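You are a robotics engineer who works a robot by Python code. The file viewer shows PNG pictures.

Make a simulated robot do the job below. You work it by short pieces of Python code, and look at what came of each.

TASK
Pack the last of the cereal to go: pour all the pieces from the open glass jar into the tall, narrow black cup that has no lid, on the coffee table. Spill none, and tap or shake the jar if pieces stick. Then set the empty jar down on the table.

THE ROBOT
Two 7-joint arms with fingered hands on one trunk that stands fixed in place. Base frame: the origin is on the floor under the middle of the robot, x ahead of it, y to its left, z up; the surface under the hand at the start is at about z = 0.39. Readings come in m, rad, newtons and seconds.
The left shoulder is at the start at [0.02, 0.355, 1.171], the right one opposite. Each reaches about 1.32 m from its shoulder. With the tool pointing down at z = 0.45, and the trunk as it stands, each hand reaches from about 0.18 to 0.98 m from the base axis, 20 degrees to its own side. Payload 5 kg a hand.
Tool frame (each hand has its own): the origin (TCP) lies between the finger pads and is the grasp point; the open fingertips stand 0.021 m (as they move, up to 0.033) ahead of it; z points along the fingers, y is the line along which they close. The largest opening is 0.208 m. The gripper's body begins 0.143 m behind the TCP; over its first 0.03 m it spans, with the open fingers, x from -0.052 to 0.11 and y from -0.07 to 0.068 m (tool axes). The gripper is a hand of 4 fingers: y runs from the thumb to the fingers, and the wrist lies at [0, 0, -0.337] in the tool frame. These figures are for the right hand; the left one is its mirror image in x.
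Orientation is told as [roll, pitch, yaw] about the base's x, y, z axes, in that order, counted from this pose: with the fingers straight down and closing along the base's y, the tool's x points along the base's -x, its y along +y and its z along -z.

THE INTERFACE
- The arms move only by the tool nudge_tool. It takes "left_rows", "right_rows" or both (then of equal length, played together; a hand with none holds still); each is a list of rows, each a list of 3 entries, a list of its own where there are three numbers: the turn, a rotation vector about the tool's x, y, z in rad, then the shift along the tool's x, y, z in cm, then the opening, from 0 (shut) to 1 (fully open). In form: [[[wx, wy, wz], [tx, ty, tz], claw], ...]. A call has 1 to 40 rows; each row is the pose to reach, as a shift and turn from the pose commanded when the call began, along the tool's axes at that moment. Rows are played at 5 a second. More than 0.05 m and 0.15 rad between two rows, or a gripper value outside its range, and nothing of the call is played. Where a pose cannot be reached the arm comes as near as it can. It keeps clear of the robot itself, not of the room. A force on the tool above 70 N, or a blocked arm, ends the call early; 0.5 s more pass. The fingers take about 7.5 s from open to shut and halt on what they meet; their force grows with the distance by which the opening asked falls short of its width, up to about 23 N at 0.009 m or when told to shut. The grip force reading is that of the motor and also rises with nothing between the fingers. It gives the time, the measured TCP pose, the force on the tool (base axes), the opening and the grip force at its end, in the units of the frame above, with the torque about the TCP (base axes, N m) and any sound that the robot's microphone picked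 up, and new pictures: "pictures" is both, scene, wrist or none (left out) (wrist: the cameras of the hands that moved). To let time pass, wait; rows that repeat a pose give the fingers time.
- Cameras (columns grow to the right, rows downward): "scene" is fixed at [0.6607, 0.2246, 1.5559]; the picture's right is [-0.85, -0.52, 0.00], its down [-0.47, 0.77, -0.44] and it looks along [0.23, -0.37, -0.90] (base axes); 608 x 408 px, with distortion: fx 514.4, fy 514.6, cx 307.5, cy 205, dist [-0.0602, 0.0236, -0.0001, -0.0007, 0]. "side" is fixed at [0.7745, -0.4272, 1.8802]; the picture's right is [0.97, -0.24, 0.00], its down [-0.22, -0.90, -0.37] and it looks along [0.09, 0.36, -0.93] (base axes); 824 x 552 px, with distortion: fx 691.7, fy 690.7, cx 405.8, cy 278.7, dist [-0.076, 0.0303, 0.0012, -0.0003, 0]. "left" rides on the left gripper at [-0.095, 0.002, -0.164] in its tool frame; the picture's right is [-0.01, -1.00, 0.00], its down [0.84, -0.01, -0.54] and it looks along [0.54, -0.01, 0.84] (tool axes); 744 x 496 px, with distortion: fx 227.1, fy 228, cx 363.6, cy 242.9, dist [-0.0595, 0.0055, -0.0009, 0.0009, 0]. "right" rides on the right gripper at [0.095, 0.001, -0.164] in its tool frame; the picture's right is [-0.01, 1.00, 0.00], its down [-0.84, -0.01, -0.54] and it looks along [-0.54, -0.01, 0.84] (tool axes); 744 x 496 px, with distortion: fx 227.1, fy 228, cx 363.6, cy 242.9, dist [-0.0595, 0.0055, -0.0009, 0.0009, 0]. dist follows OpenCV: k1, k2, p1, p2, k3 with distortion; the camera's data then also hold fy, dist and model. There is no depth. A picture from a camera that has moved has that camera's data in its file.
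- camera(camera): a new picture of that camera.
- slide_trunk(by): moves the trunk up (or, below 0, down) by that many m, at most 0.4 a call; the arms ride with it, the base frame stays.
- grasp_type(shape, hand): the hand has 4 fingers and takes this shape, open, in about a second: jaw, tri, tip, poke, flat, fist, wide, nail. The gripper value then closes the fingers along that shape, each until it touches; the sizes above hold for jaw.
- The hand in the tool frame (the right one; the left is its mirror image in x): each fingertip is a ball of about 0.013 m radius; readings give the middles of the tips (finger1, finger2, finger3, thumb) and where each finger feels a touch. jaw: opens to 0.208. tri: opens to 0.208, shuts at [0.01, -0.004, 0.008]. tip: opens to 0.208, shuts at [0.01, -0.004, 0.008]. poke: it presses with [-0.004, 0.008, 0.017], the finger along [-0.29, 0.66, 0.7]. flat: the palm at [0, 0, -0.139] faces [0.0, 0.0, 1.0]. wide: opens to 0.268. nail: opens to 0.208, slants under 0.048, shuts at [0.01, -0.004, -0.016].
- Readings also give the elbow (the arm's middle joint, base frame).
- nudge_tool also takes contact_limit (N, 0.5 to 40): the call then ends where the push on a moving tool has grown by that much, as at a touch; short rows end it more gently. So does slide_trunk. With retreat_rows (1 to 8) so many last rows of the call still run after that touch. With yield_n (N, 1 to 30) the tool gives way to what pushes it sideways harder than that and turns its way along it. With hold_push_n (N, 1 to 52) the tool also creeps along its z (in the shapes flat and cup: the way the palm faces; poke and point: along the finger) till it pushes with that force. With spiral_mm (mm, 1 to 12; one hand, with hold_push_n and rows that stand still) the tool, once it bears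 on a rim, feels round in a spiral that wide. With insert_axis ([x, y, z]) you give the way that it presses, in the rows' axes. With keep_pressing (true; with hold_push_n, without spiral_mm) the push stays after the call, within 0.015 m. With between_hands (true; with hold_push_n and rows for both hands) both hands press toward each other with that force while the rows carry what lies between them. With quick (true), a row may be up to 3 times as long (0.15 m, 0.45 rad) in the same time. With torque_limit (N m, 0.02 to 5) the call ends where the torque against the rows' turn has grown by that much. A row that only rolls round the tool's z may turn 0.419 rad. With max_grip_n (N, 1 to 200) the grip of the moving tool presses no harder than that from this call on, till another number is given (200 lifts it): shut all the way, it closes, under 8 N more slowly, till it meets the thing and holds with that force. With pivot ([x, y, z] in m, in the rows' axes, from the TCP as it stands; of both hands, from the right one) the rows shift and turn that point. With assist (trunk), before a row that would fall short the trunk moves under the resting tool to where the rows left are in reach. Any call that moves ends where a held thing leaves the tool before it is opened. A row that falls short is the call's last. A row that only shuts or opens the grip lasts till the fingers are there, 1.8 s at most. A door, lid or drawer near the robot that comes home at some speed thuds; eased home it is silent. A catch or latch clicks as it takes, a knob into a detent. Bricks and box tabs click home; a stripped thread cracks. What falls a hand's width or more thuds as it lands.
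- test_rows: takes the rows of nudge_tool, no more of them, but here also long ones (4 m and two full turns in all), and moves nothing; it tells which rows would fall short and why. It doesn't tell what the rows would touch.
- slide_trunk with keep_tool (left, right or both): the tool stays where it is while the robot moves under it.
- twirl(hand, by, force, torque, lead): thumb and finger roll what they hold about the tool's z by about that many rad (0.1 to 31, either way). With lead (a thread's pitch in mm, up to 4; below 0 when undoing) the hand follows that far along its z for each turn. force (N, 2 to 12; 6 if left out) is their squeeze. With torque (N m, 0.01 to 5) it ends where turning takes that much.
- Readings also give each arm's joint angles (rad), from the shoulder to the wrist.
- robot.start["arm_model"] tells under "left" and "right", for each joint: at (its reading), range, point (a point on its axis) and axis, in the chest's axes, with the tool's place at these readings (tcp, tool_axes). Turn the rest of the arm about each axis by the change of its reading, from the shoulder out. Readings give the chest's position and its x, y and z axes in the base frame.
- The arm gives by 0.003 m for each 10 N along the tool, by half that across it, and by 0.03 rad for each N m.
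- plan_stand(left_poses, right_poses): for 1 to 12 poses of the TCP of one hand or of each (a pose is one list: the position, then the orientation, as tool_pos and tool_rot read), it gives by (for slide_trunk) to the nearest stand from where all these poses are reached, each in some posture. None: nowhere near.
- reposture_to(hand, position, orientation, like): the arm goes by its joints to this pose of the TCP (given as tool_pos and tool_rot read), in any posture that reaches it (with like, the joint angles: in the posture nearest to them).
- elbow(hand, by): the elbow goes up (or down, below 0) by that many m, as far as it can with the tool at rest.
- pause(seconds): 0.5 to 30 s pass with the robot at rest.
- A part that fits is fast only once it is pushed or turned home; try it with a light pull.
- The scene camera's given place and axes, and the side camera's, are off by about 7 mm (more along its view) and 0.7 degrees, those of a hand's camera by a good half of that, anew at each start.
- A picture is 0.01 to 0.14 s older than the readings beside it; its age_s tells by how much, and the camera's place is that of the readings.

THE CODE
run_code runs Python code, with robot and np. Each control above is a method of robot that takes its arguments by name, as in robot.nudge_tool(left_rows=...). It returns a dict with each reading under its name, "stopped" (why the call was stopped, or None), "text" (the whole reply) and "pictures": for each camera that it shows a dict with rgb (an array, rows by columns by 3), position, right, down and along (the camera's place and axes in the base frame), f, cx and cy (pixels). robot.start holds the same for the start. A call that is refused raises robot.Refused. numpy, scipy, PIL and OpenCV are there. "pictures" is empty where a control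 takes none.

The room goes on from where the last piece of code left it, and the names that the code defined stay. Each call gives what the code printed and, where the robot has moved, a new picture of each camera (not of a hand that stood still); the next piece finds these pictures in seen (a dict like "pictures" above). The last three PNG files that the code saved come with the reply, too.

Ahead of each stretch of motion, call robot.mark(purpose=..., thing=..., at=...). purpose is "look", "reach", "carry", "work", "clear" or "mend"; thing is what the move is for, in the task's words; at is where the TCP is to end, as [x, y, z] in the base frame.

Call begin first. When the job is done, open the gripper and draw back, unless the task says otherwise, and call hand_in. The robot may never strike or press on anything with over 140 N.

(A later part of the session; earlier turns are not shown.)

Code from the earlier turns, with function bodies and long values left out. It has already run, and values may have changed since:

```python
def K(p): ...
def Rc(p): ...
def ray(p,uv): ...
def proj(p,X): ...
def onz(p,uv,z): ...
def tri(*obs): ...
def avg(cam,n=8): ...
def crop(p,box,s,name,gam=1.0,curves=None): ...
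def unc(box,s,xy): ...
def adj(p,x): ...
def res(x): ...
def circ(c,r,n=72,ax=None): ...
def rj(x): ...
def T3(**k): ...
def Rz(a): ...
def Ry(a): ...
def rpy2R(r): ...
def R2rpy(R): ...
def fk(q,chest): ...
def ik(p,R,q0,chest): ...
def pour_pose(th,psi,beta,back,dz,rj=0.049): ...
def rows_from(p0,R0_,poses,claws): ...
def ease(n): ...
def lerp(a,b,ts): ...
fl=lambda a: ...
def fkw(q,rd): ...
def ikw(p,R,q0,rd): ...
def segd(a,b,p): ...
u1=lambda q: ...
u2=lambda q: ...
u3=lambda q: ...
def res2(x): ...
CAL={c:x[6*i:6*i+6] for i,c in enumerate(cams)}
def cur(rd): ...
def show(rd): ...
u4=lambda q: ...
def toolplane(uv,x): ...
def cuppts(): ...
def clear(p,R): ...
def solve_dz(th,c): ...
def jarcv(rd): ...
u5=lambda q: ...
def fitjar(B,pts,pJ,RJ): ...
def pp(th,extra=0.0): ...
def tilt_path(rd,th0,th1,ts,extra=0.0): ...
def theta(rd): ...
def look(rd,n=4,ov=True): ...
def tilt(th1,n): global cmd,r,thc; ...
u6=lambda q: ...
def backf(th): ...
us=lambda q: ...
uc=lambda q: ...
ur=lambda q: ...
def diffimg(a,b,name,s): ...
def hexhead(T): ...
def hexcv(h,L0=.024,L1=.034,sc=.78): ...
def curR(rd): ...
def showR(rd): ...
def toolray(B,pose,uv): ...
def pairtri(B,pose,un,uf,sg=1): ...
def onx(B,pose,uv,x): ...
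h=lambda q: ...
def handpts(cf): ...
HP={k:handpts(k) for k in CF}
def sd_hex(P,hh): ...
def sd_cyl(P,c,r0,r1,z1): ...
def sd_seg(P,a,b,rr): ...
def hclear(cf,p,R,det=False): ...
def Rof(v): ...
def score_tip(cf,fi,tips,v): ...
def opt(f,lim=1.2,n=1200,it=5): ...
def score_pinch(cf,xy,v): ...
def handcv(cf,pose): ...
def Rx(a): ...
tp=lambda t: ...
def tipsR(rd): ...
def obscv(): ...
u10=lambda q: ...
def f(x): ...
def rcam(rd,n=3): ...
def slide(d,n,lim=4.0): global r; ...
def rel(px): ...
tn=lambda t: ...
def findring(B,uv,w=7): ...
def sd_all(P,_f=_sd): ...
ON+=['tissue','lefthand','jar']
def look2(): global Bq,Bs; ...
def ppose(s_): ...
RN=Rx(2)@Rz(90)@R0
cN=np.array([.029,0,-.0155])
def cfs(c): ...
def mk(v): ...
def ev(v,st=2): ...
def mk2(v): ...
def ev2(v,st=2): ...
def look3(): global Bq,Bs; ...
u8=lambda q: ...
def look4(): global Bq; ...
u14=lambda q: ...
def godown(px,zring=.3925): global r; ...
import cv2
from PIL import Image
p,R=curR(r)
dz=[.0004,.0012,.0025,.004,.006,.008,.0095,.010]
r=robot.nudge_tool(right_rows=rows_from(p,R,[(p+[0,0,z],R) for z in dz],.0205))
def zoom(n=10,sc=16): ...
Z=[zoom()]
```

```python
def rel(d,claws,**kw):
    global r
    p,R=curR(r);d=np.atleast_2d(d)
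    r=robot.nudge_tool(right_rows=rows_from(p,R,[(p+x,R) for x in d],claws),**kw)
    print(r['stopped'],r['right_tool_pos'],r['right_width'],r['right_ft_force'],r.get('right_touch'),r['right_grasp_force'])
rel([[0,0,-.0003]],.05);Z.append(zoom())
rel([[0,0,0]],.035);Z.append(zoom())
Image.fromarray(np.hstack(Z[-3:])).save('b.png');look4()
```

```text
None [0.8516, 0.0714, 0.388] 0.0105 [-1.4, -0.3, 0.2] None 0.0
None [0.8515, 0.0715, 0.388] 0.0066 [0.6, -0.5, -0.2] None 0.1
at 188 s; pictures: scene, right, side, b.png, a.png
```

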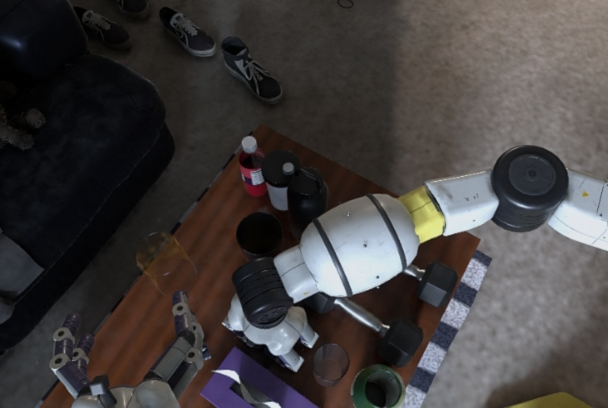

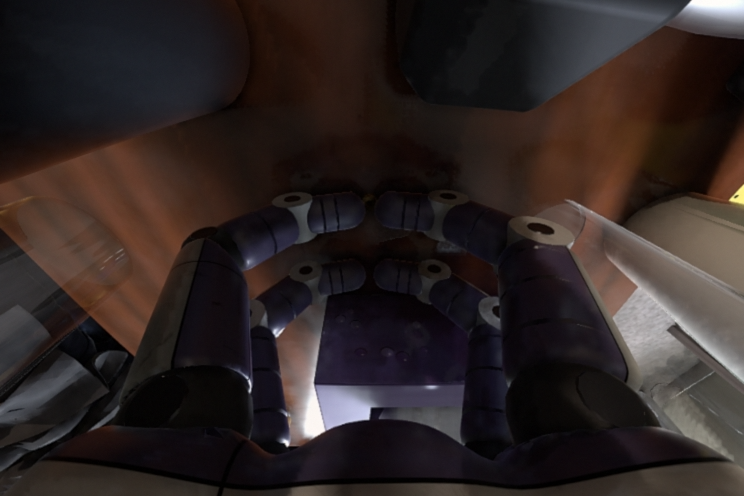

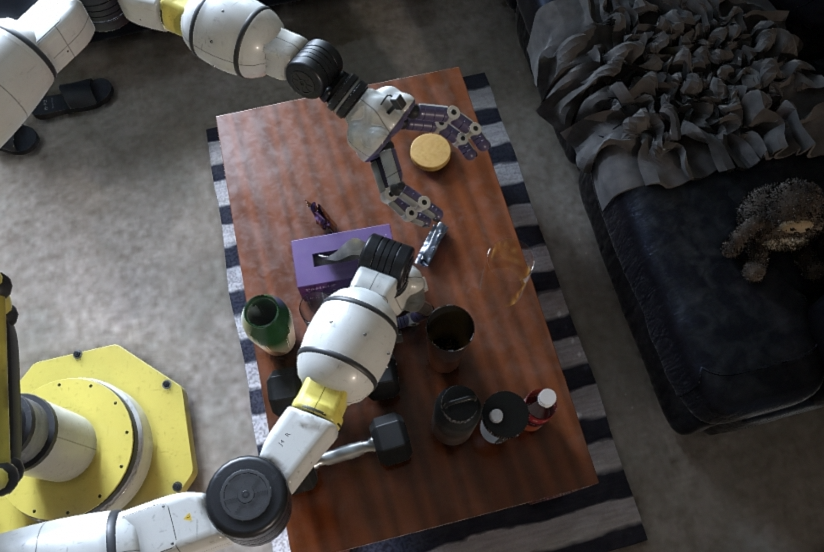

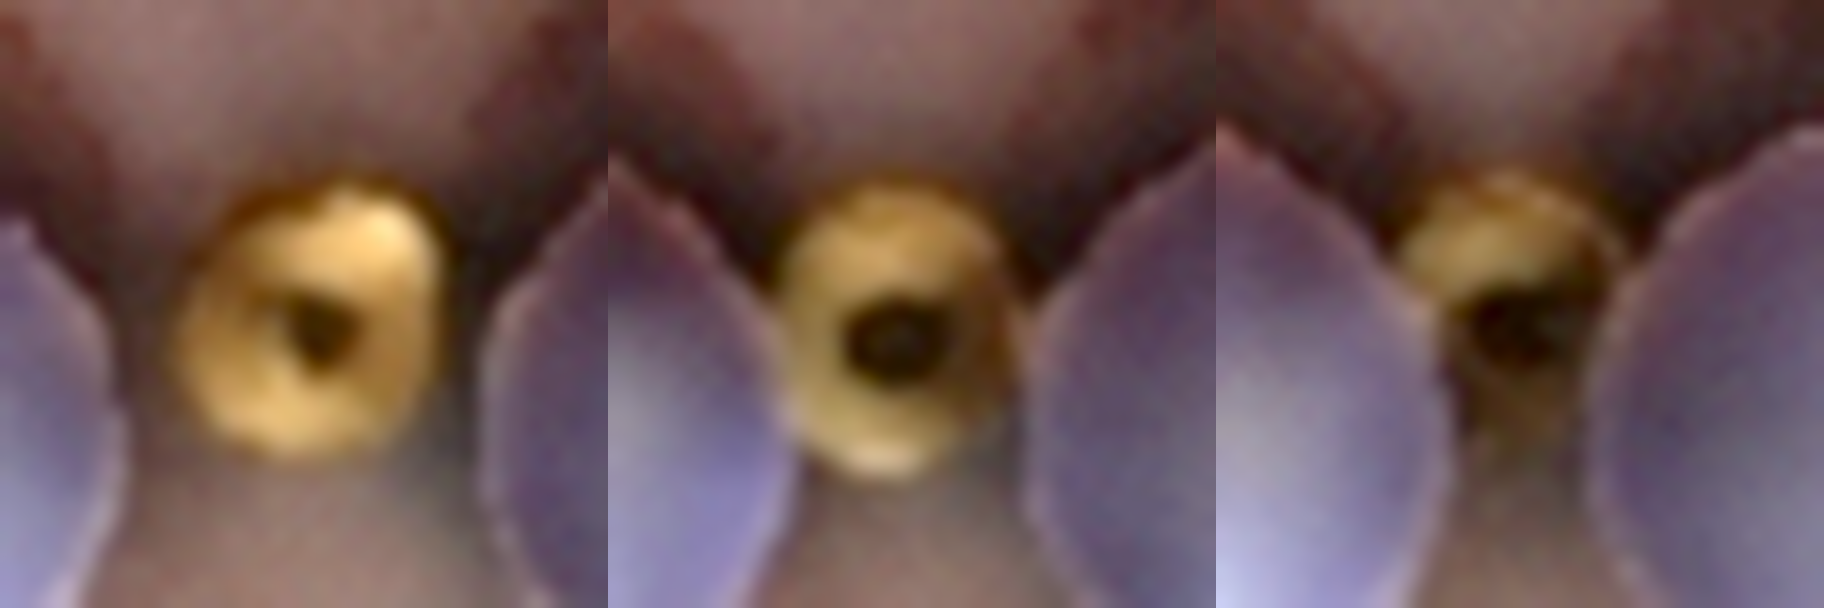

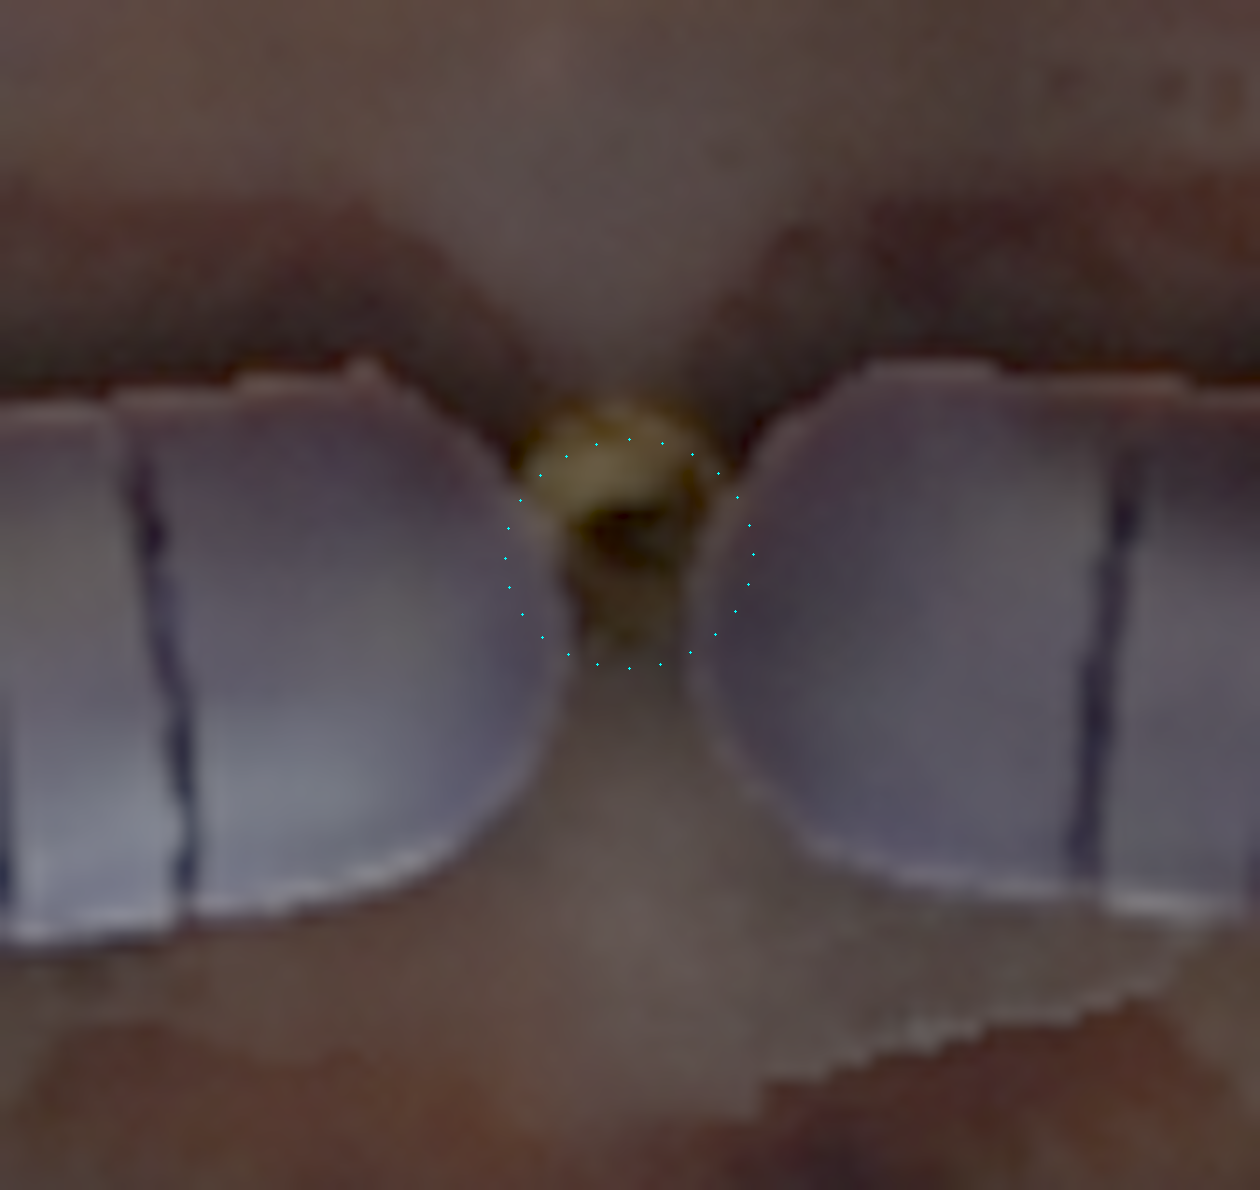

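```python
rel([[0,0,0]]*6,.035,hold_push_n=3);Z.append(zoom())
showR(r);print(tipsR(r))
Z.append(zoom())
Image.fromarray(np.hstack(Z[-3:])).save('b.png');look4()
```

```text
None [0.8517, 0.0715, 0.3876] 0.0072 [0.0, -0.1, 3.1] [[0.0298, 0.017, -0.0024], None, None, [0.0303, -0.0158, -0.0034]] 0.0
time: 189.3
right_tool_pos: [0.8517, 0.0715, 0.3876]
right_tool_rot: [0.005, -0.037, 1.568]
right_ft_force: [0.0, -0.1, 3.1]
right_mean force: [0.23, -0.14, 2.78]
right_moment: [-0.1, -0.02, -0.04]
right_width: 0.0072
right_grasp_force: 0.0
right_shape: nail
right_fingertips: [[0.0293, 0.0151, -0.0158], [-0.0287, 0.0155, -0.016], [-0.0288, -0.0158, -0.0163], [0.0288, -0.0152, -0.0164]]
right_touch: [[0.0298, 0.017, -0.0024], -, -, [0.0303, -0.0158, -0.0034]]
right_joint angles: [1.604, -0.03, -1.663, 0.935, -1.581, 1.408, 0.972]
right_elbow: [0.5627, -0.3054, 0.7871]
right joints allow a turn about the tool's z of: [1.92, -3.84]
chest position: [0.036, -0.0004, 0.8518]
[[0.8366 0.0417 0.4024]
 [0.8364 0.0996 0.4047]
 [0.8677 0.0996 0.4049]
 [0.8669 0.0421 0.4028]]
at 189 s; pictures: scene, side, b.png, a.png
```

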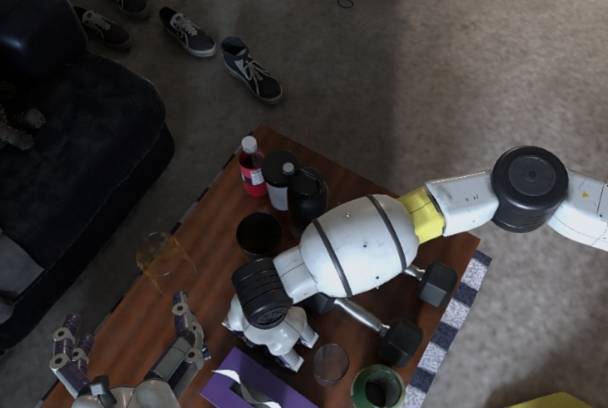

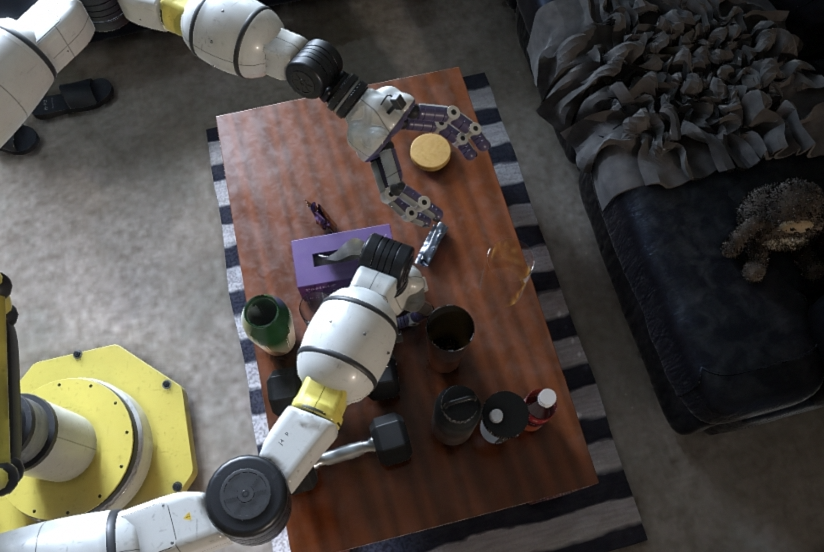

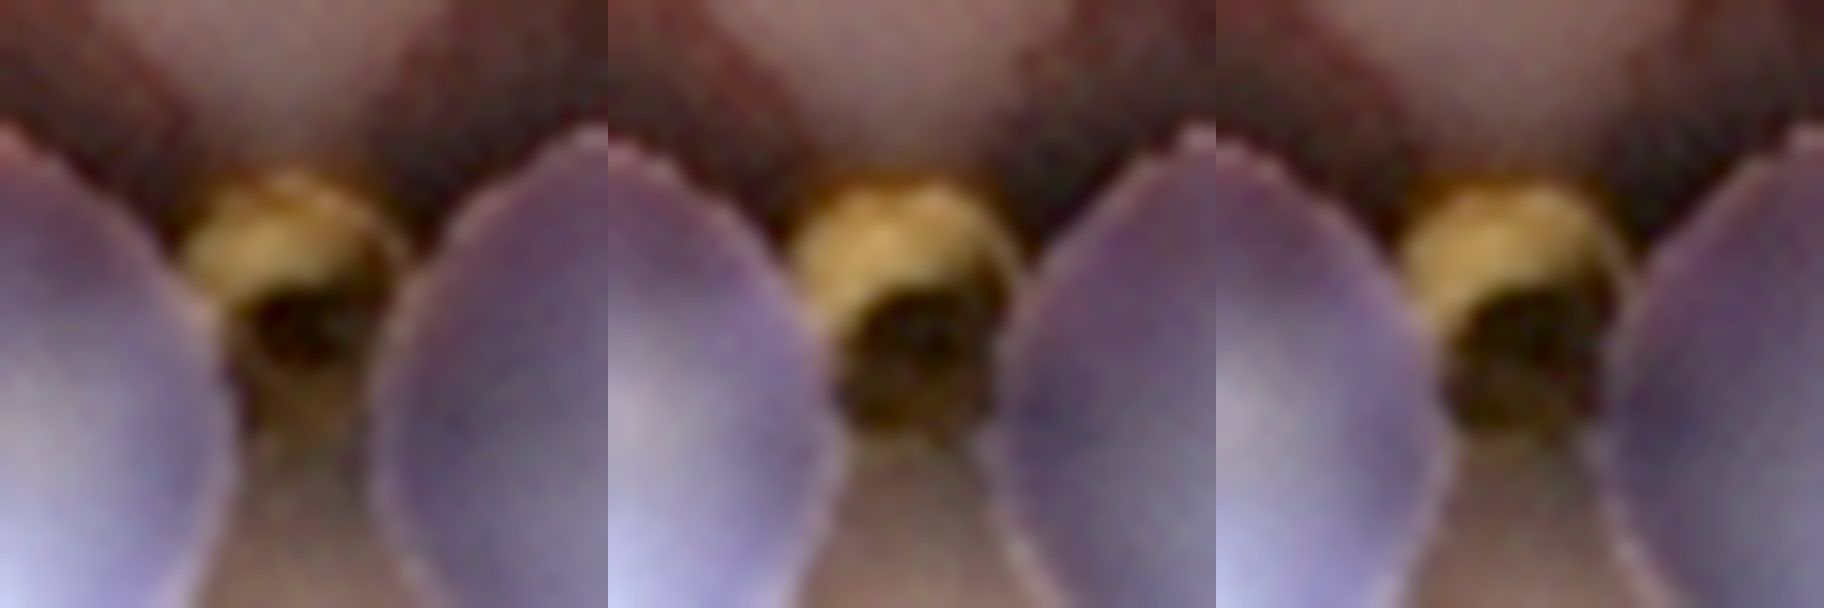

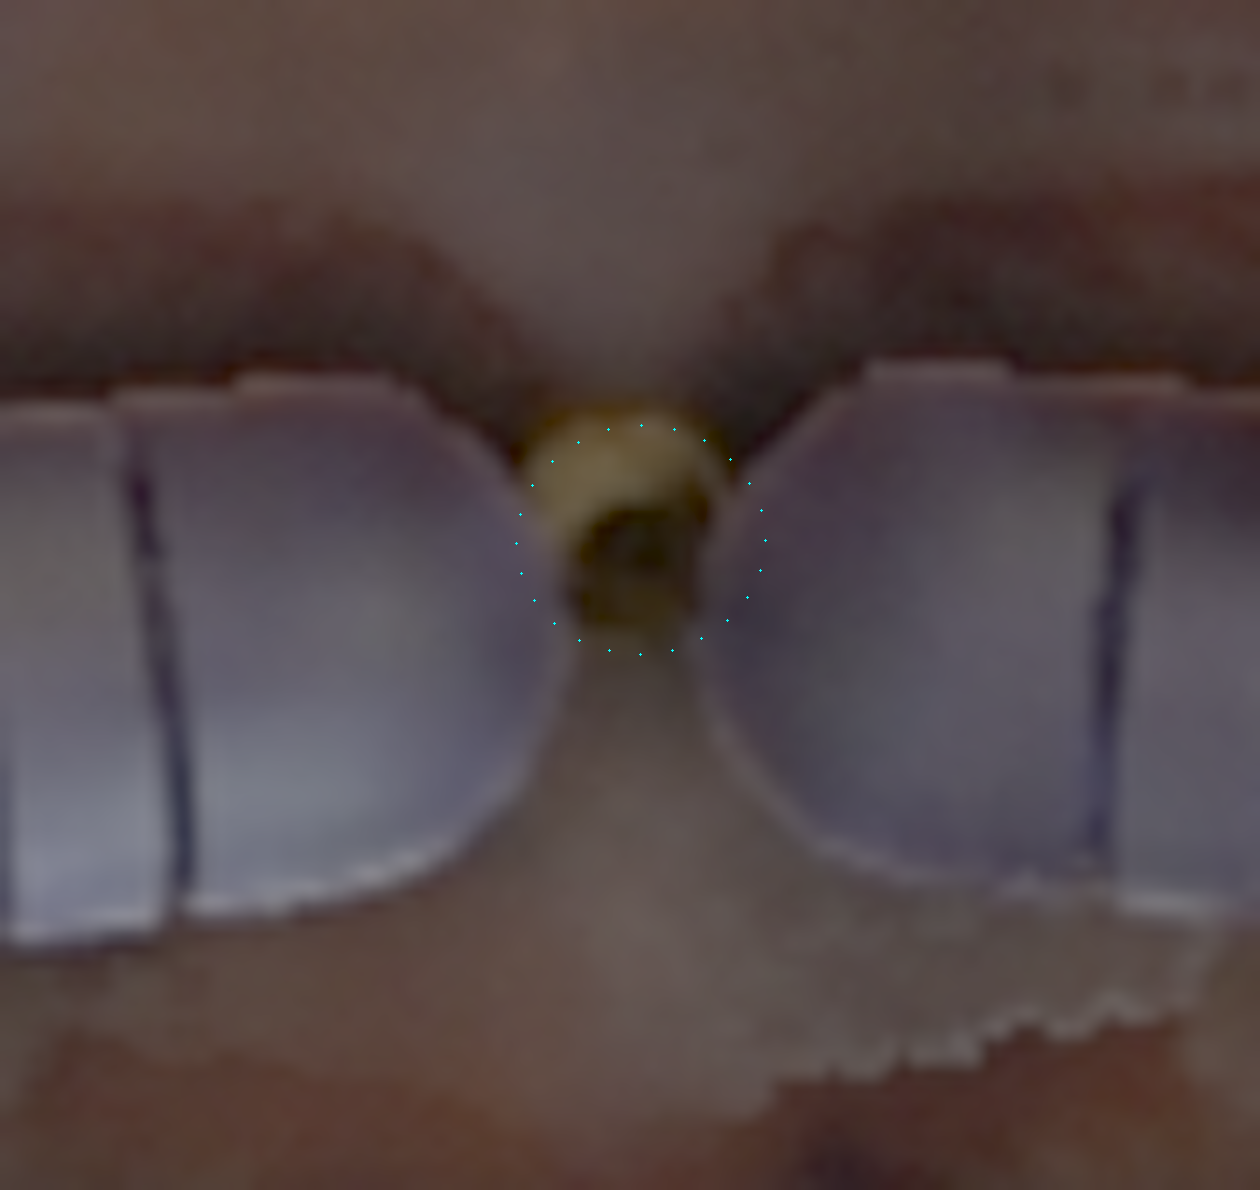

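```python
rel([[0,0,0]]*3,.0203,hold_push_n=2);Z.append(zoom(16))
showR(r);print(tipsR(r))
Image.fromarray(np.hstack(Z[-2:])).save('b.png');look4()
```

```text
stopped in row 2 (right hand): the held thing left the tool; the commanded pose is now the measured one [0.8517, 0.0715, 0.3881] 0.0038 [-0.2, -0.2, 3.9] [None, None, None, [0.0322, -0.0114, -0.0029]] 0.0
time: 190.4
right_tool_pos: [0.8517, 0.0715, 0.3881]
right_tool_rot: [0.005, -0.037, 1.568]
right_ft_force: [-0.2, -0.2, 3.9]
right_mean force: [1.13, 0.29, 2.58]
right_moment: [-0.18, -0.11, 0.0]
right_width: 0.0038
right_grasp_force: 0.0
right_shape: nail
right_fingertips: [[0.0292, 0.0147, -0.0157], [-0.0289, 0.0137, -0.0158], [-0.0292, -0.0148, -0.0159], [0.0288, -0.0148, -0.0158]]
right_touch: [-, -, -, [0.0322, -0.0114, -0.0029]]
right_joint angles: [1.604, -0.03, -1.663, 0.937, -1.581, 1.408, 0.972]
right_elbow: [0.5627, -0.3054, 0.7871]
right joints allow a turn about the tool's z of: [1.92, -3.84]
chest position: [0.0361, -0.0004, 0.8517]
stopped in row 2 (right hand): the held thing left the tool; the commanded pose is now the measured one
[[0.837  0.0418 0.4028]
 [0.8382 0.0998 0.405 ]
 [0.8667 0.1001 0.405 ]
 [0.8665 0.0421 0.4027]]
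at 191 s; pictures: scene, right, side, b.png, a.png
```

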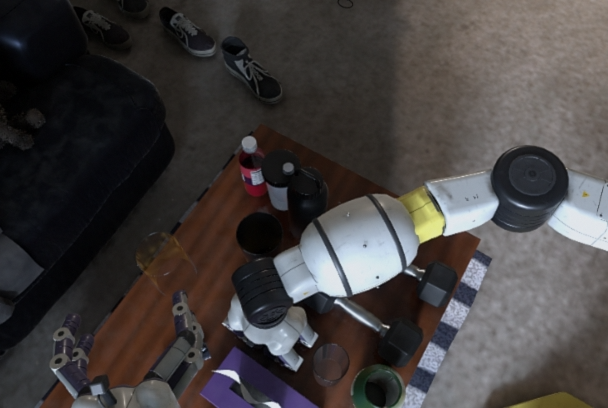

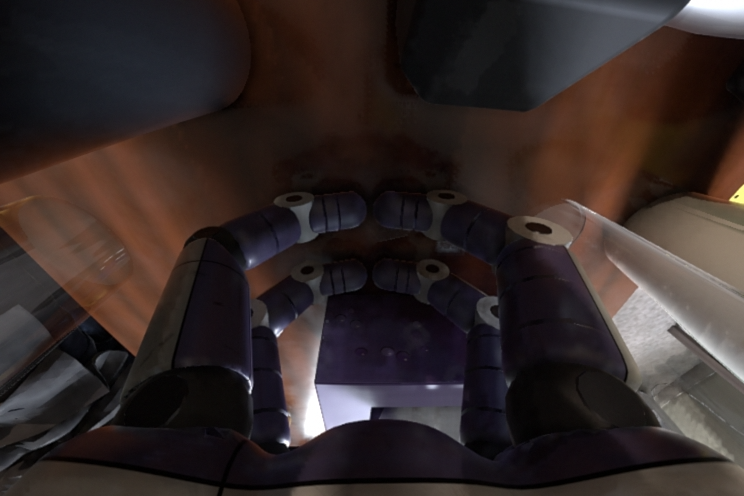

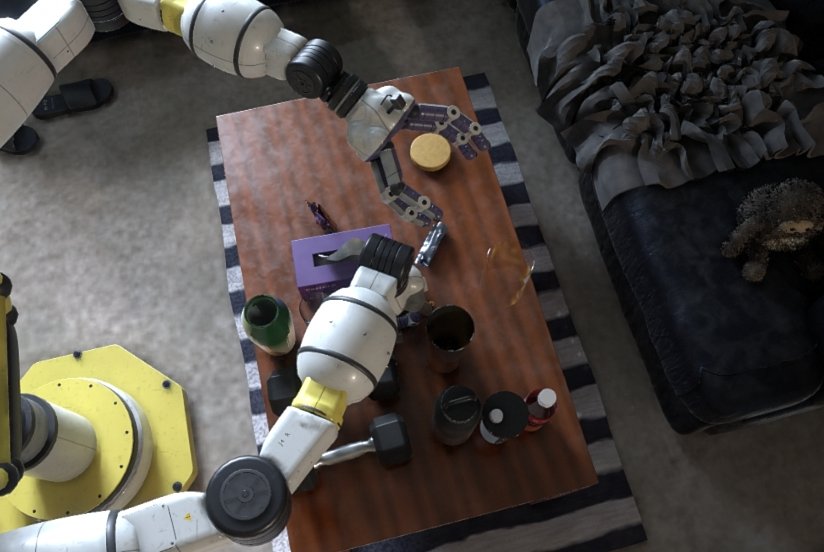

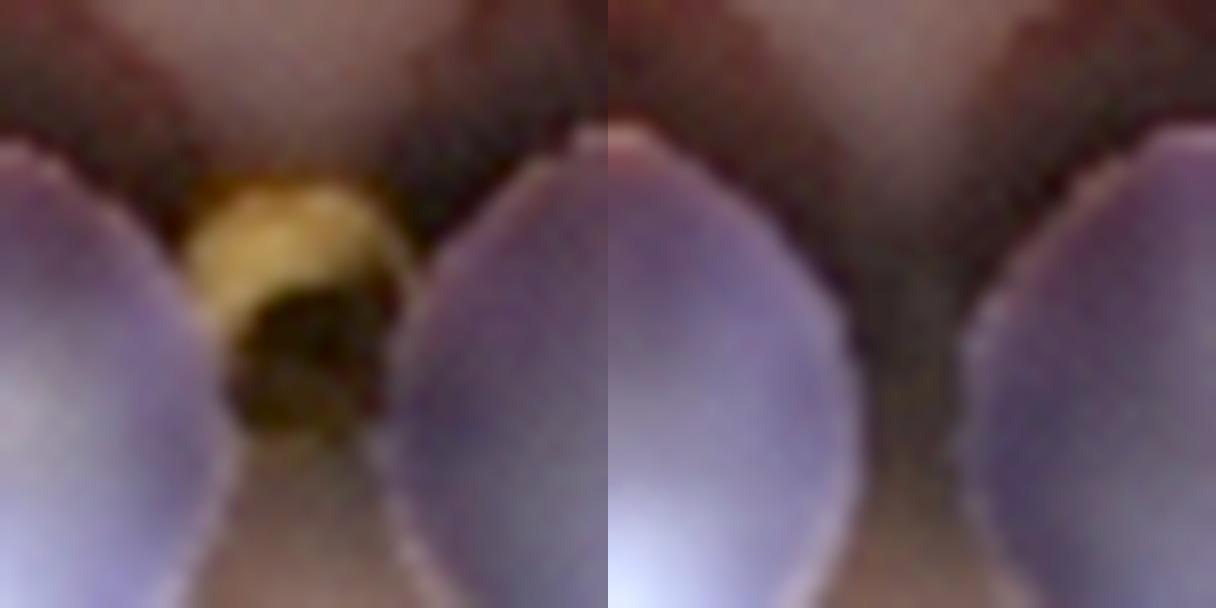

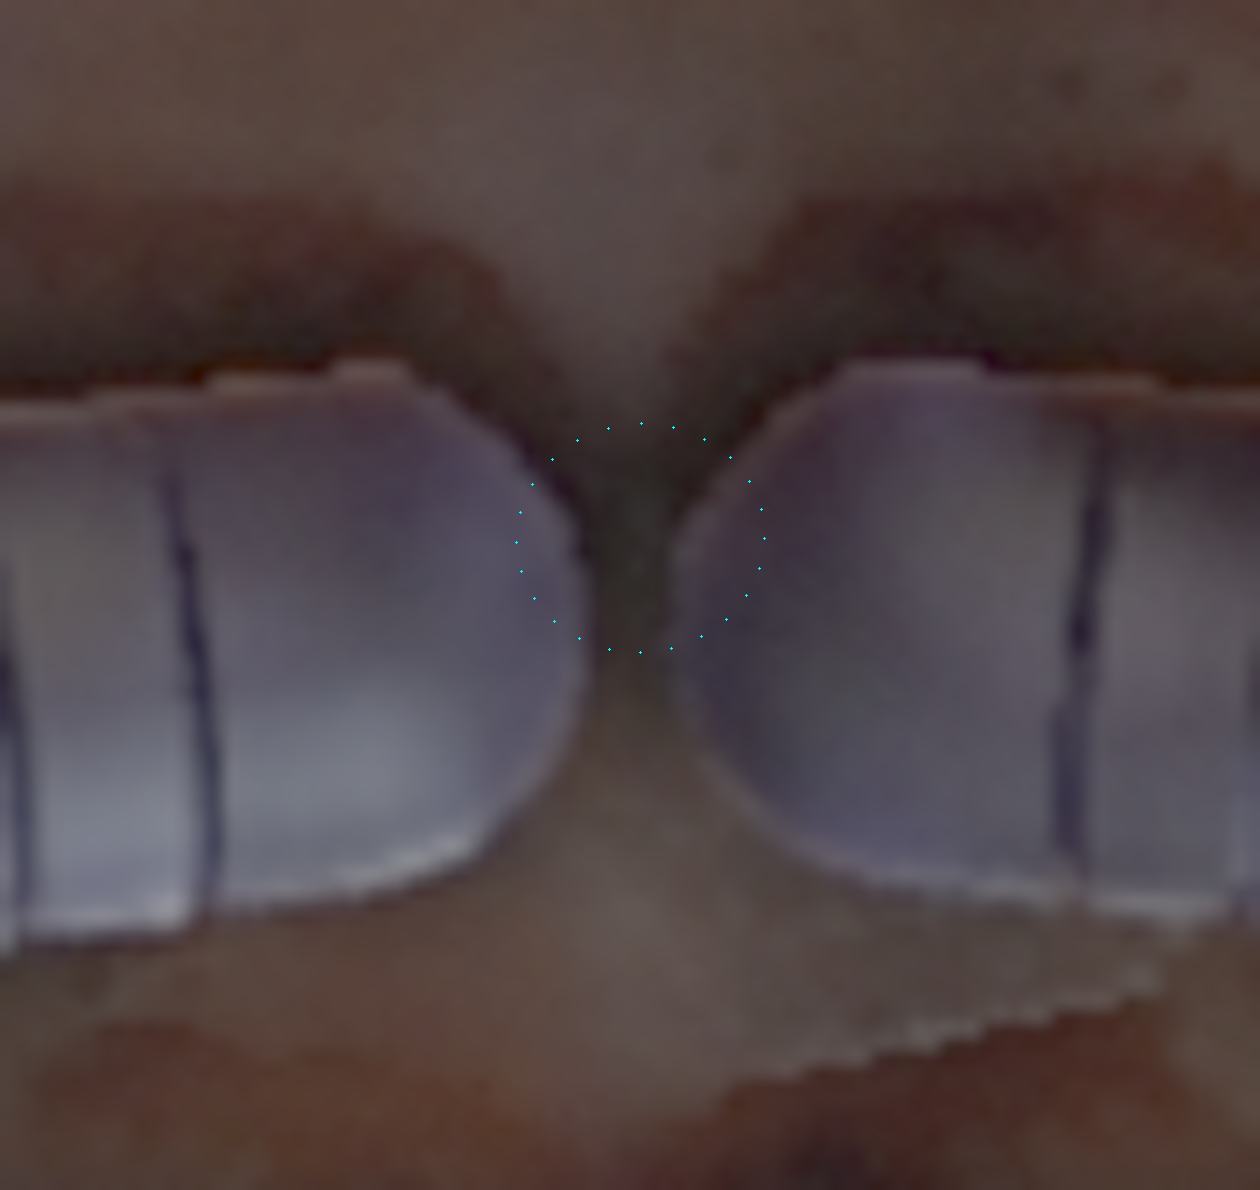

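```python
Bq=rcam(r,8)
crop(Bq,(150,100,600,450),3,'a.png',0.45,[])
Sd=adj(avg('side',6),CAL['side'])
crop(Sd,(370,250,500,370),9,'b.png',0.6,[])
print(onz(Sd,(431.5,304),.3925))
```

```text
[0.9546 0.0744 0.3925]
at 191 s; pictures: a.png, b.png
```

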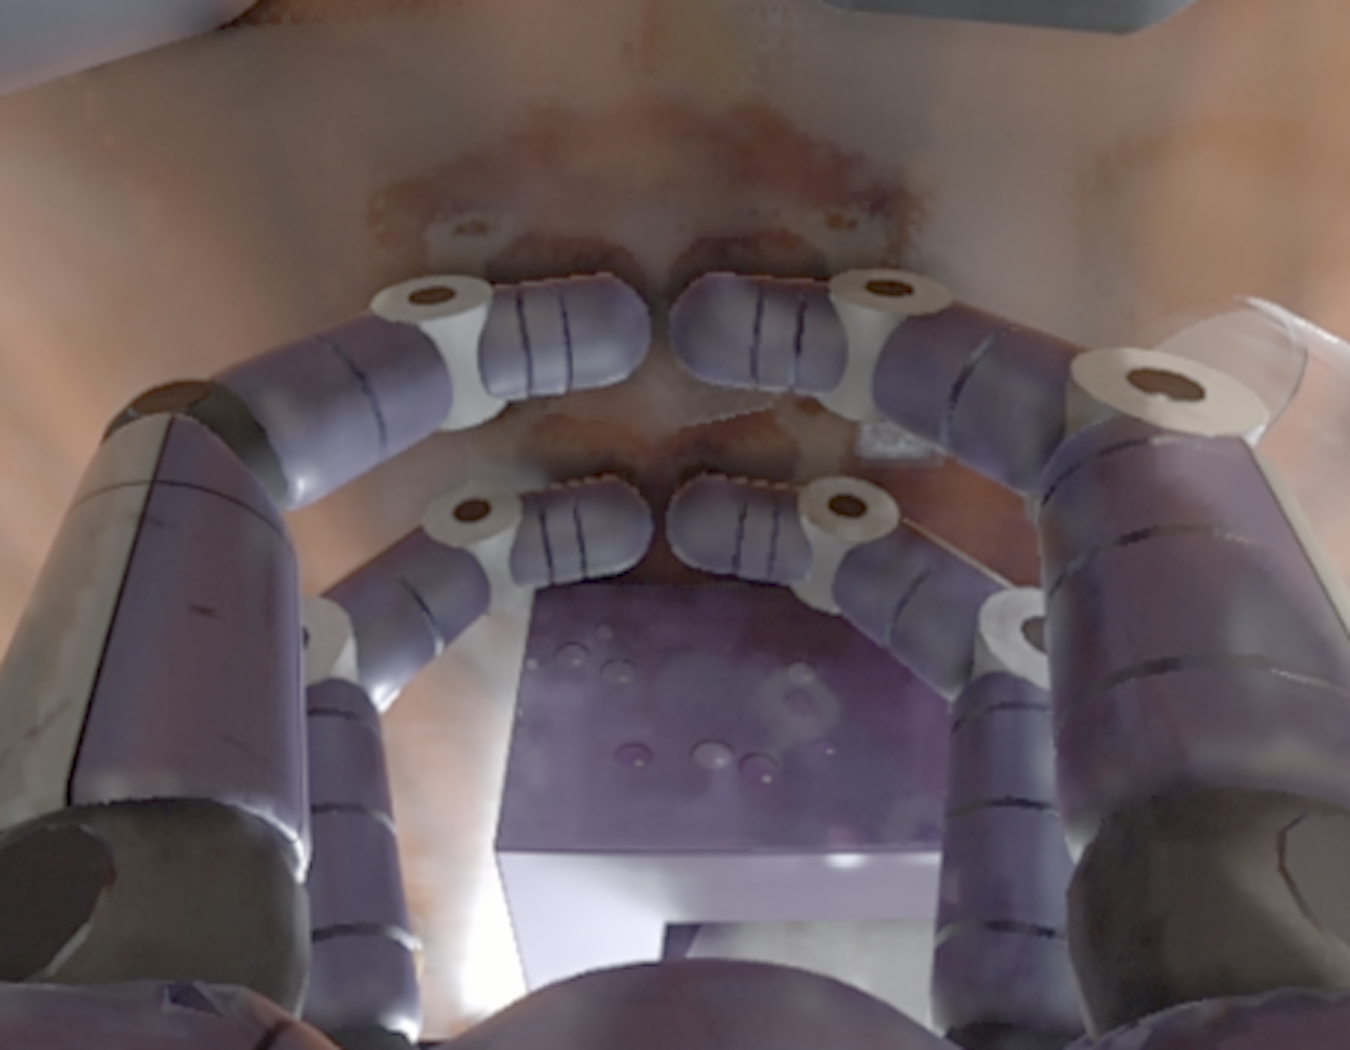

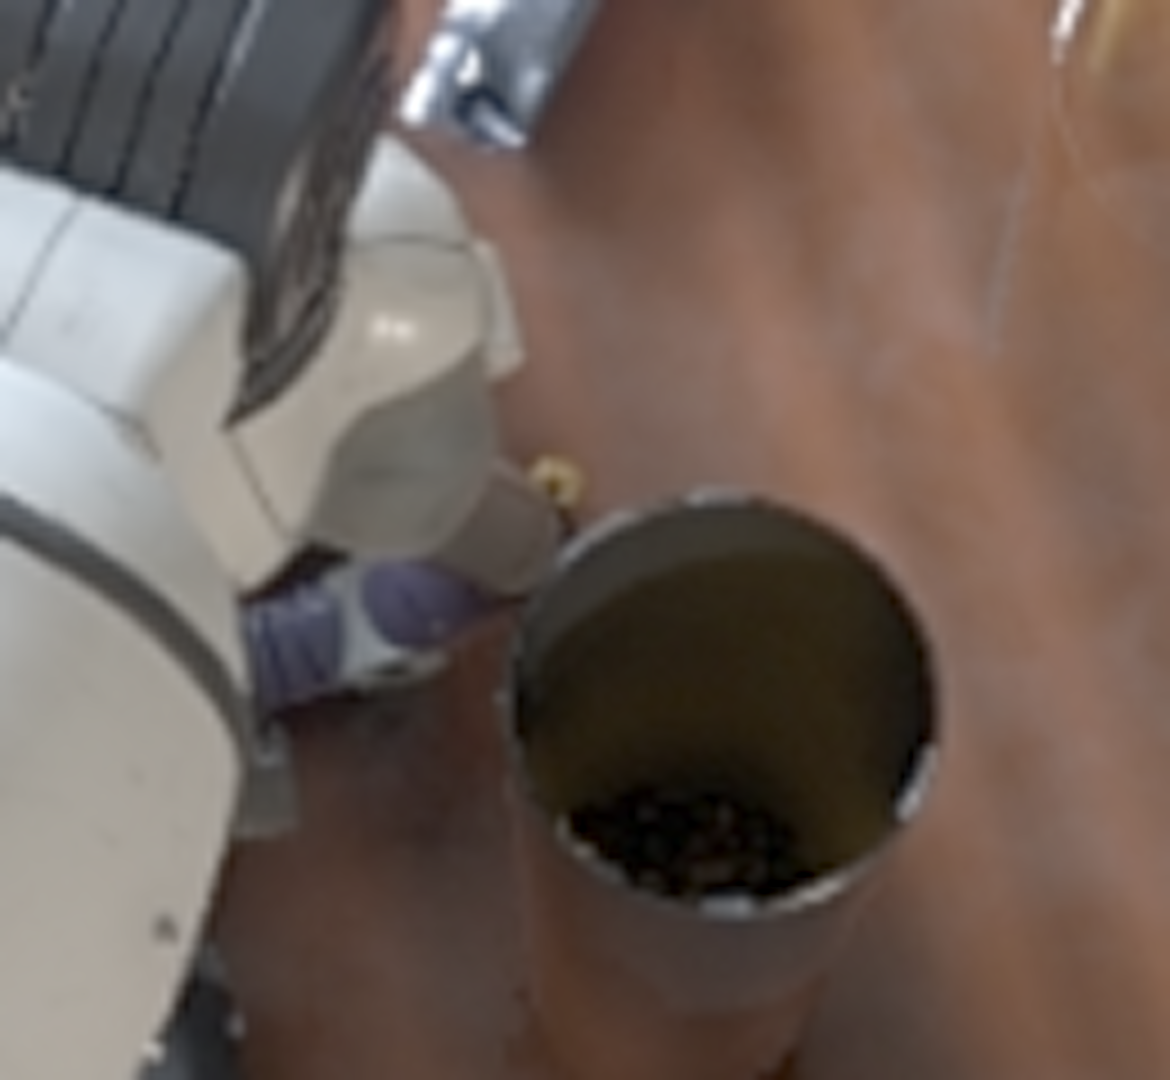

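```python
g=onz(Sd,unc((370,250),9,(555,483)),.3925);print(g)
print(cN,ON)
p,R=curR(r)
for yaw in (30,45,60,75,90,105,120,135,150):
    Rr=Rz(yaw-90)@RN
    q=np.array([g[0],g[1],.4027])-Rr@cN
    rows=rows_from(p,R,[(q+[0,0,.02],Rr),(q,Rr),(q+[0,0,.25],Rr)],.05)
    t=robot.test_rows(right_rows=rows)
    print(yaw,q,hclear('nail',q,Rr,True),[round(hclear('nail',q+[0,0,z],Rr),3) for z in (.05,.1,.15,.2,.25)],t['text'][:260].replace('\n',' '))
```

```text
[0.9544 0.0764 0.3925]
[ 0.029   0.     -0.0155] ['db1', 'db2', 'db1n', 'db2n', 'h1', 'h2', 'bottle', 'bottlecap', 'cup', 'shaker', 'red', 'glass', 'vase', 'box', 'tissue', 'lefthand', 'jar']
30 [0.98   0.0912 0.3882] {'cup': 0.0176, 'box': -0.008, 'tissue': 0.0196, 'lefthand': -0.0304, 'jar': 0.0182} [np.float64(-0.01), np.float64(-0.017), np.float64(-0.029), np.float64(-0.013), np.float64(-0.009)] right hand would fall short: row 1, 2, 3 (row 1: the arm would meet the robot's body; short by 0.05 m and 0.401 rad; no clear posture reaches the last pose from here; it does with the tool turned by [0.262, -0.454, 0.0] rad about the base axes; with assist the
45 [0.9753 0.0973 0.3882] {'cup': 0.0292, 'box': -0.0115, 'tissue': 0.0231, 'lefthand': -0.034, 'jar': 0.0004} [np.float64(-0.018), np.float64(-0.029), np.float64(-0.033), np.float64(-0.029), np.float64(-0.03)] right hand would fall short: row 1, 2, 3 (row 1: the arm would meet the robot's body; short by 0.049 m and 0.297 rad; no clear posture reaches the last pose from here; it does with the tool turned by [0.367, -0.367, 0.0] rad about the base axes; with assist th
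60 [0.9692 0.102  0.3882] {'cup': 0.0131, 'box': -0.0086, 'tissue': 0.0038, 'lefthand': -0.0366, 'jar': -0.0039} [np.float64(-0.02), np.float64(-0.035), np.float64(-0.04), np.float64(-0.024), np.float64(-0.023)] right hand would fall short: row 1, 2, 3 (row 1: the arm would meet the robot's body; short by 0.048 m and 0.192 rad; no clear posture reaches the last pose from here; it does with the tool turned by [0.454, -0.262, 0.0] rad about the base axes; with assist th
75 [0.9621 0.1049 0.3882] {'cup': 0.0009, 'box': -0.0182, 'tissue': 0.0111, 'lefthand': -0.0379, 'jar': 0.0079} [np.float64(-0.02), np.float64(-0.024), np.float64(-0.035), np.float64(-0.01), np.float64(-0.016)] right hand would fall short: row 1, 2, 3 (row 1: the arm would meet the robot's body; short by 0.044 m and 0.105 rad; no clear posture reaches the last pose from here; it does with the tool turned by [-0.14, -0.506, -0.017] rad about the base axes; with assist
90 [0.9544 0.1059 0.3882] {'cup': -0.0028, 'box': -0.0102, 'tissue': 0.0258, 'lefthand': -0.0377, 'jar': 0.0126} [np.float64(-0.02), np.float64(-0.023), np.float64(-0.032), np.float64(-0.002), np.float64(-0.004)] right hand would fall short: row 1, 2, 3 (row 1: the arm is stretched; short by 0.039 m and 0.0 rad; no clear posture reaches the last pose from here; it does with the tool turned by [0.0, -0.524, -0.017] rad about the base axes; with assist the robot looks fo
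105 [0.9468 0.1049 0.3882] {'cup': 0.0037, 'box': 0.0039, 'tissue': 0.0365, 'lefthand': -0.036, 'jar': 0.0169} [np.float64(-0.017), np.float64(-0.021), np.float64(-0.038), np.float64(-0.002), np.float64(-0.008)] right hand would fall short: row 1, 2, 3 (row 1: the arm is stretched; short by 0.033 m and 0.087 rad; no clear posture reaches the last pose from here; it does with the tool turned by [0.14, -0.506, -0.017] rad about the base axes; with assist the robot looks
120 [0.9397 0.102  0.3882] {'cup': 0.0175, 'box': 0.0135, 'tissue': 0.0396, 'lefthand': -0.0331, 'jar': 0.0306} [np.float64(-0.014), np.float64(-0.024), np.float64(-0.035), np.float64(-0.009), np.float64(-0.017)] right hand would fall short: row 1, 2, 3 (row 1: the arm would meet the robot's body; short by 0.028 m and 0.157 rad; no clear posture reaches the last pose from here; it does with the tool turned by [0.262, -0.454, -0.017] rad about the base axes; with assist
135 [0.9336 0.0973 0.3882] {'cup': 0.0266, 'box': 0.0181, 'tissue': 0.0365, 'lefthand': -0.0293} [np.float64(-0.021), np.float64(-0.037), np.float64(-0.031), np.float64(-0.021), np.float64(-0.019)] right hand would fall short: row 1, 2, 3 (row 1: the arm would meet the robot's body; short by 0.022 m and 0.209 rad; no clear posture reaches the last pose from here; it does with the tool turned by [0.367, -0.367, -0.017] rad about the base axes; with assist
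150 [0.9289 0.0912 0.3882] {'cup': 0.0121, 'box': 0.0073, 'tissue': 0.0257, 'lefthand': -0.0251, 'jar': 0.0381} [np.float64(-0.014), np.float64(-0.024), np.float64(-0.031), np.float64(-0.029), np.float64(-0.021)] right hand would fall short: row 1, 2, 3 (row 1: the arm would meet the robot's body; short by 0.017 m and 0.227 rad; no clear posture reaches the last pose from here; it does with the tool turned by [0.07, -0.244, 0.0] rad about the base axes; with assist the
at 191 s; pictures: scene, side
```

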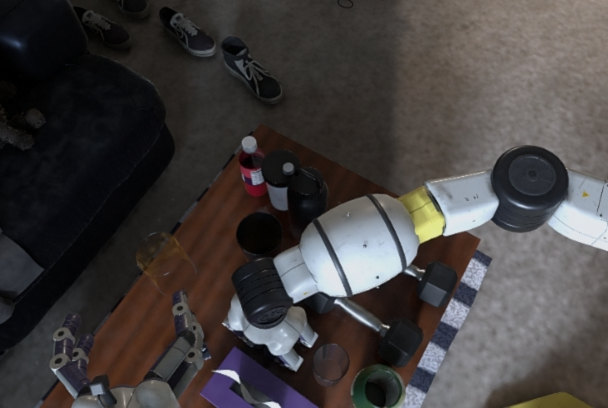

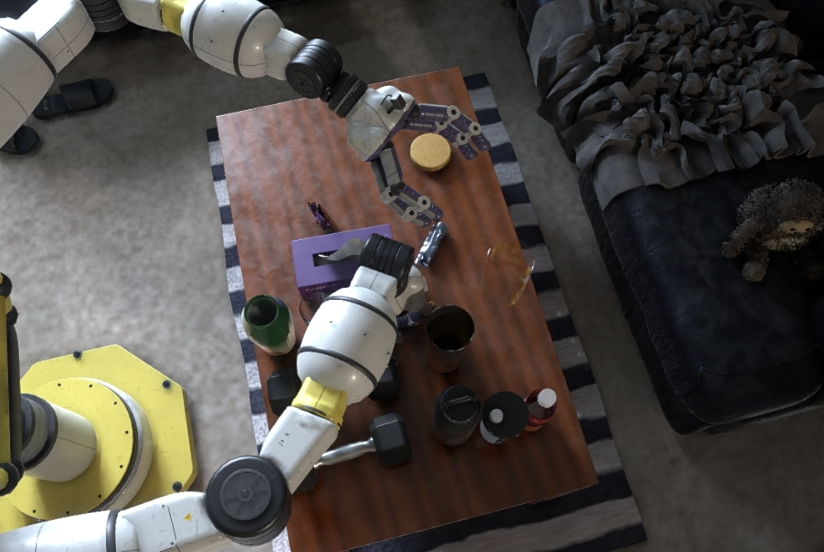

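```python
p,R=curR(r);pl,Rl=cur(r)
# toy car from side picture
c1=onz(Sd,(422,264),.41);c2=onz(Sd,(441,224),.41);print('car',c1,c2)
def sd_car(P):
    a=c1;b=c2;t=np.clip(((P-a)@(b-a))/((b-a)@(b-a)),0,1);return np.linalg.norm(P-(a+t[:,None]*(b-a)),axis=1)-.024
def lclear(cf,q,Rr,det=False):
    H=HP[cf];P=(H[:,:3]*[-1,1,1])@Rr.T+q;d=sd_all(P);d[:,ON.index('lefthand')]=sd_car(P);d=d-H[:,3:4]
    if det: return {(k if k!='lefthand' else 'car'):round(float(v),4) for k,v in zip(ON,d.min(0)) if v<.04}
    return d.min()
cL=cN*[-1,1,1]
for yaw in (120,125,130,135,140,145):
    Rr=Rz(yaw-90)@RN@Rz(180)
    q=np.array([g[0],g[1],.4027])-Rr@cL
    print(yaw,q,lclear('nail',q,Rr,True),[round(float(lclear('nail',q+[0,0,z],Rr)),3) for z in (.03,.06,.1,.15,.2,.25)])
RL=Rz(42)@RN@Rz(180);qL=np.array([g[0],g[1],.4027])-RL@cL
print(RL)
qc=np.array([.949,-.055,.645])-RL@cL
print(robot.test_rows(left_rows=rows_from(pl,Rl,[(qL+[0,0,.28],RL),(qL+[0,0,.14],RL),(qL,RL),(qL+[0,0,.26],RL),(qc,RL)],.1))['text'])
print([ (z,hclear('nail',p+[0,0,z],R,True)) for z in (0,.05,.1,.15,.2,.25,.3)])
```

```text
car [0.9554 0.1687 0.41  ] [1.0241 0.258  0.41  ]
120 [0.9397 0.102  0.3882] {'cup': 0.0175, 'box': 0.0135, 'tissue': 0.0396, 'car': -0.0158, 'jar': 0.0306} [0.0, 0.013, 0.02, 0.045, 0.049, 0.066]
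125 [0.9375 0.1006 0.3882] {'cup': 0.0231, 'box': 0.018, 'tissue': 0.0398, 'car': -0.0201, 'jar': 0.0366} [-0.0, 0.018, 0.024, 0.038, 0.044, 0.063]
130 [0.9355 0.099  0.3882] {'cup': 0.029, 'box': 0.0229, 'tissue': 0.0377, 'car': -0.0239} [-0.0, 0.023, 0.028, 0.031, 0.038, 0.059]
135 [0.9336 0.0973 0.3882] {'cup': 0.0266, 'box': 0.0181, 'tissue': 0.0365, 'car': -0.026} [0.0, 0.018, 0.024, 0.023, 0.033, 0.056]
140 [0.9318 0.0954 0.3882] {'cup': 0.0237, 'box': 0.0135, 'tissue': 0.0324, 'car': -0.0239} [0.001, 0.014, 0.019, 0.016, 0.028, 0.053]
145 [0.9302 0.0934 0.3882] {'cup': 0.0186, 'box': 0.0098, 'tissue': 0.0286, 'car': -0.019} [0.003, 0.01, 0.013, 0.01, 0.024, 0.05]
[[-0.6687  0.7431 -0.0234]
 [ 0.7427  0.6691  0.0259]
 [ 0.0349 -0.     -0.9994]]
left hand would fall short: row 1, 2, 3, 4, 5 (row 1: the arm would meet the other arm; short by 0.068 m and 0.541 rad; the last pose is in reach with the trunk moved by 0.05 m; with assist the robot looks for a place from which the rows are in reach)
left fingertips at the last pose, as now bent (base frame): [[1.016, 0.007, 0.621], [0.976, 0.05, 0.623], [0.843, -0.07, 0.623], [0.882, -0.114, 0.62]]
[(0, {'db2': 0.036, 'cup': 0.0329, 'glass': 0.0143, 'box': 0.0242}), (0.05, {'cup': 0.0316, 'glass': 0.0126, 'box': 0.025, 'lefthand': 0.0362}), (0.1, {'cup': 0.0325, 'glass': 0.0208, 'box': 0.0319, 'lefthand': 0.0324}), (0.15, {'cup': 0.0306, 'lefthand': 0.025}), (0.2, {'lefthand': 0.0205}), (0.25, {'lefthand': 0.0148}), (0.3, {'lefthand': 0.0262})]
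at 191 s; pictures: scene, side
```

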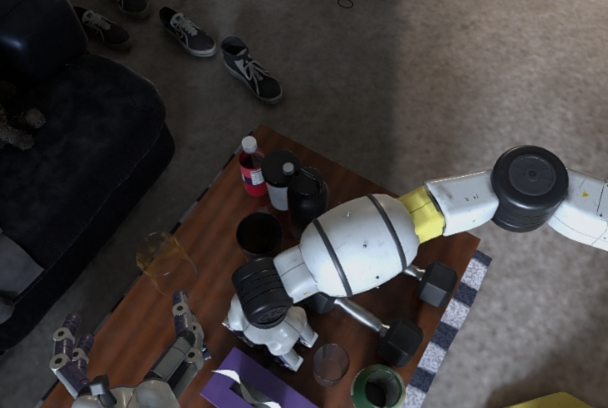

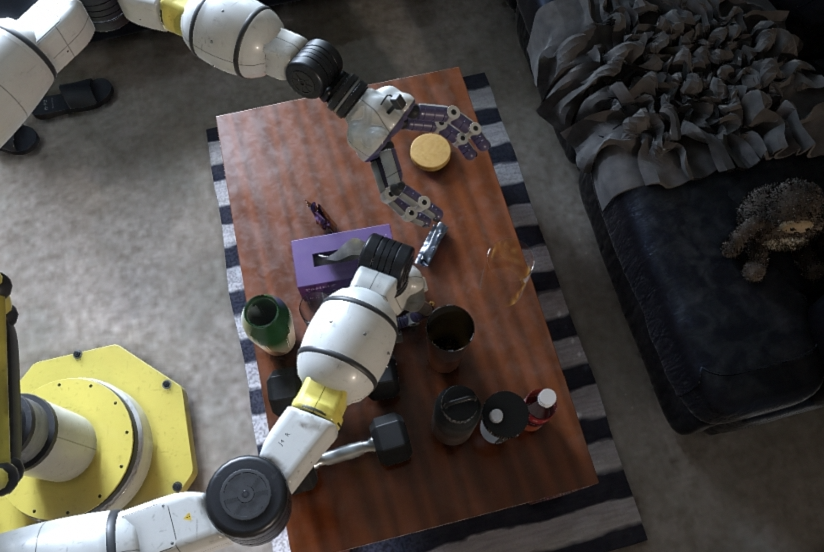

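```python
crop(Sd,(400,205,470,285),12,'a.png',0.7,[])
Lp=avg('left',4)
crop(Lp,(0,0,744,496),2,'b.png',0.6,[(np.array([c1,c2,g]),(0,255,255))])
Sc=adj(avg('scene',6),CAL['scene'])
crop(Sc,(130,270,270,400),8,'c.png',0.6,[(np.array([c1,c2,g]),(0,255,255))])
print(CAL.keys())
```

```text
dict_keys(['scene', 'side', 'left', 'right'])
at 191 s; pictures: a.png, b.png, c.png
```

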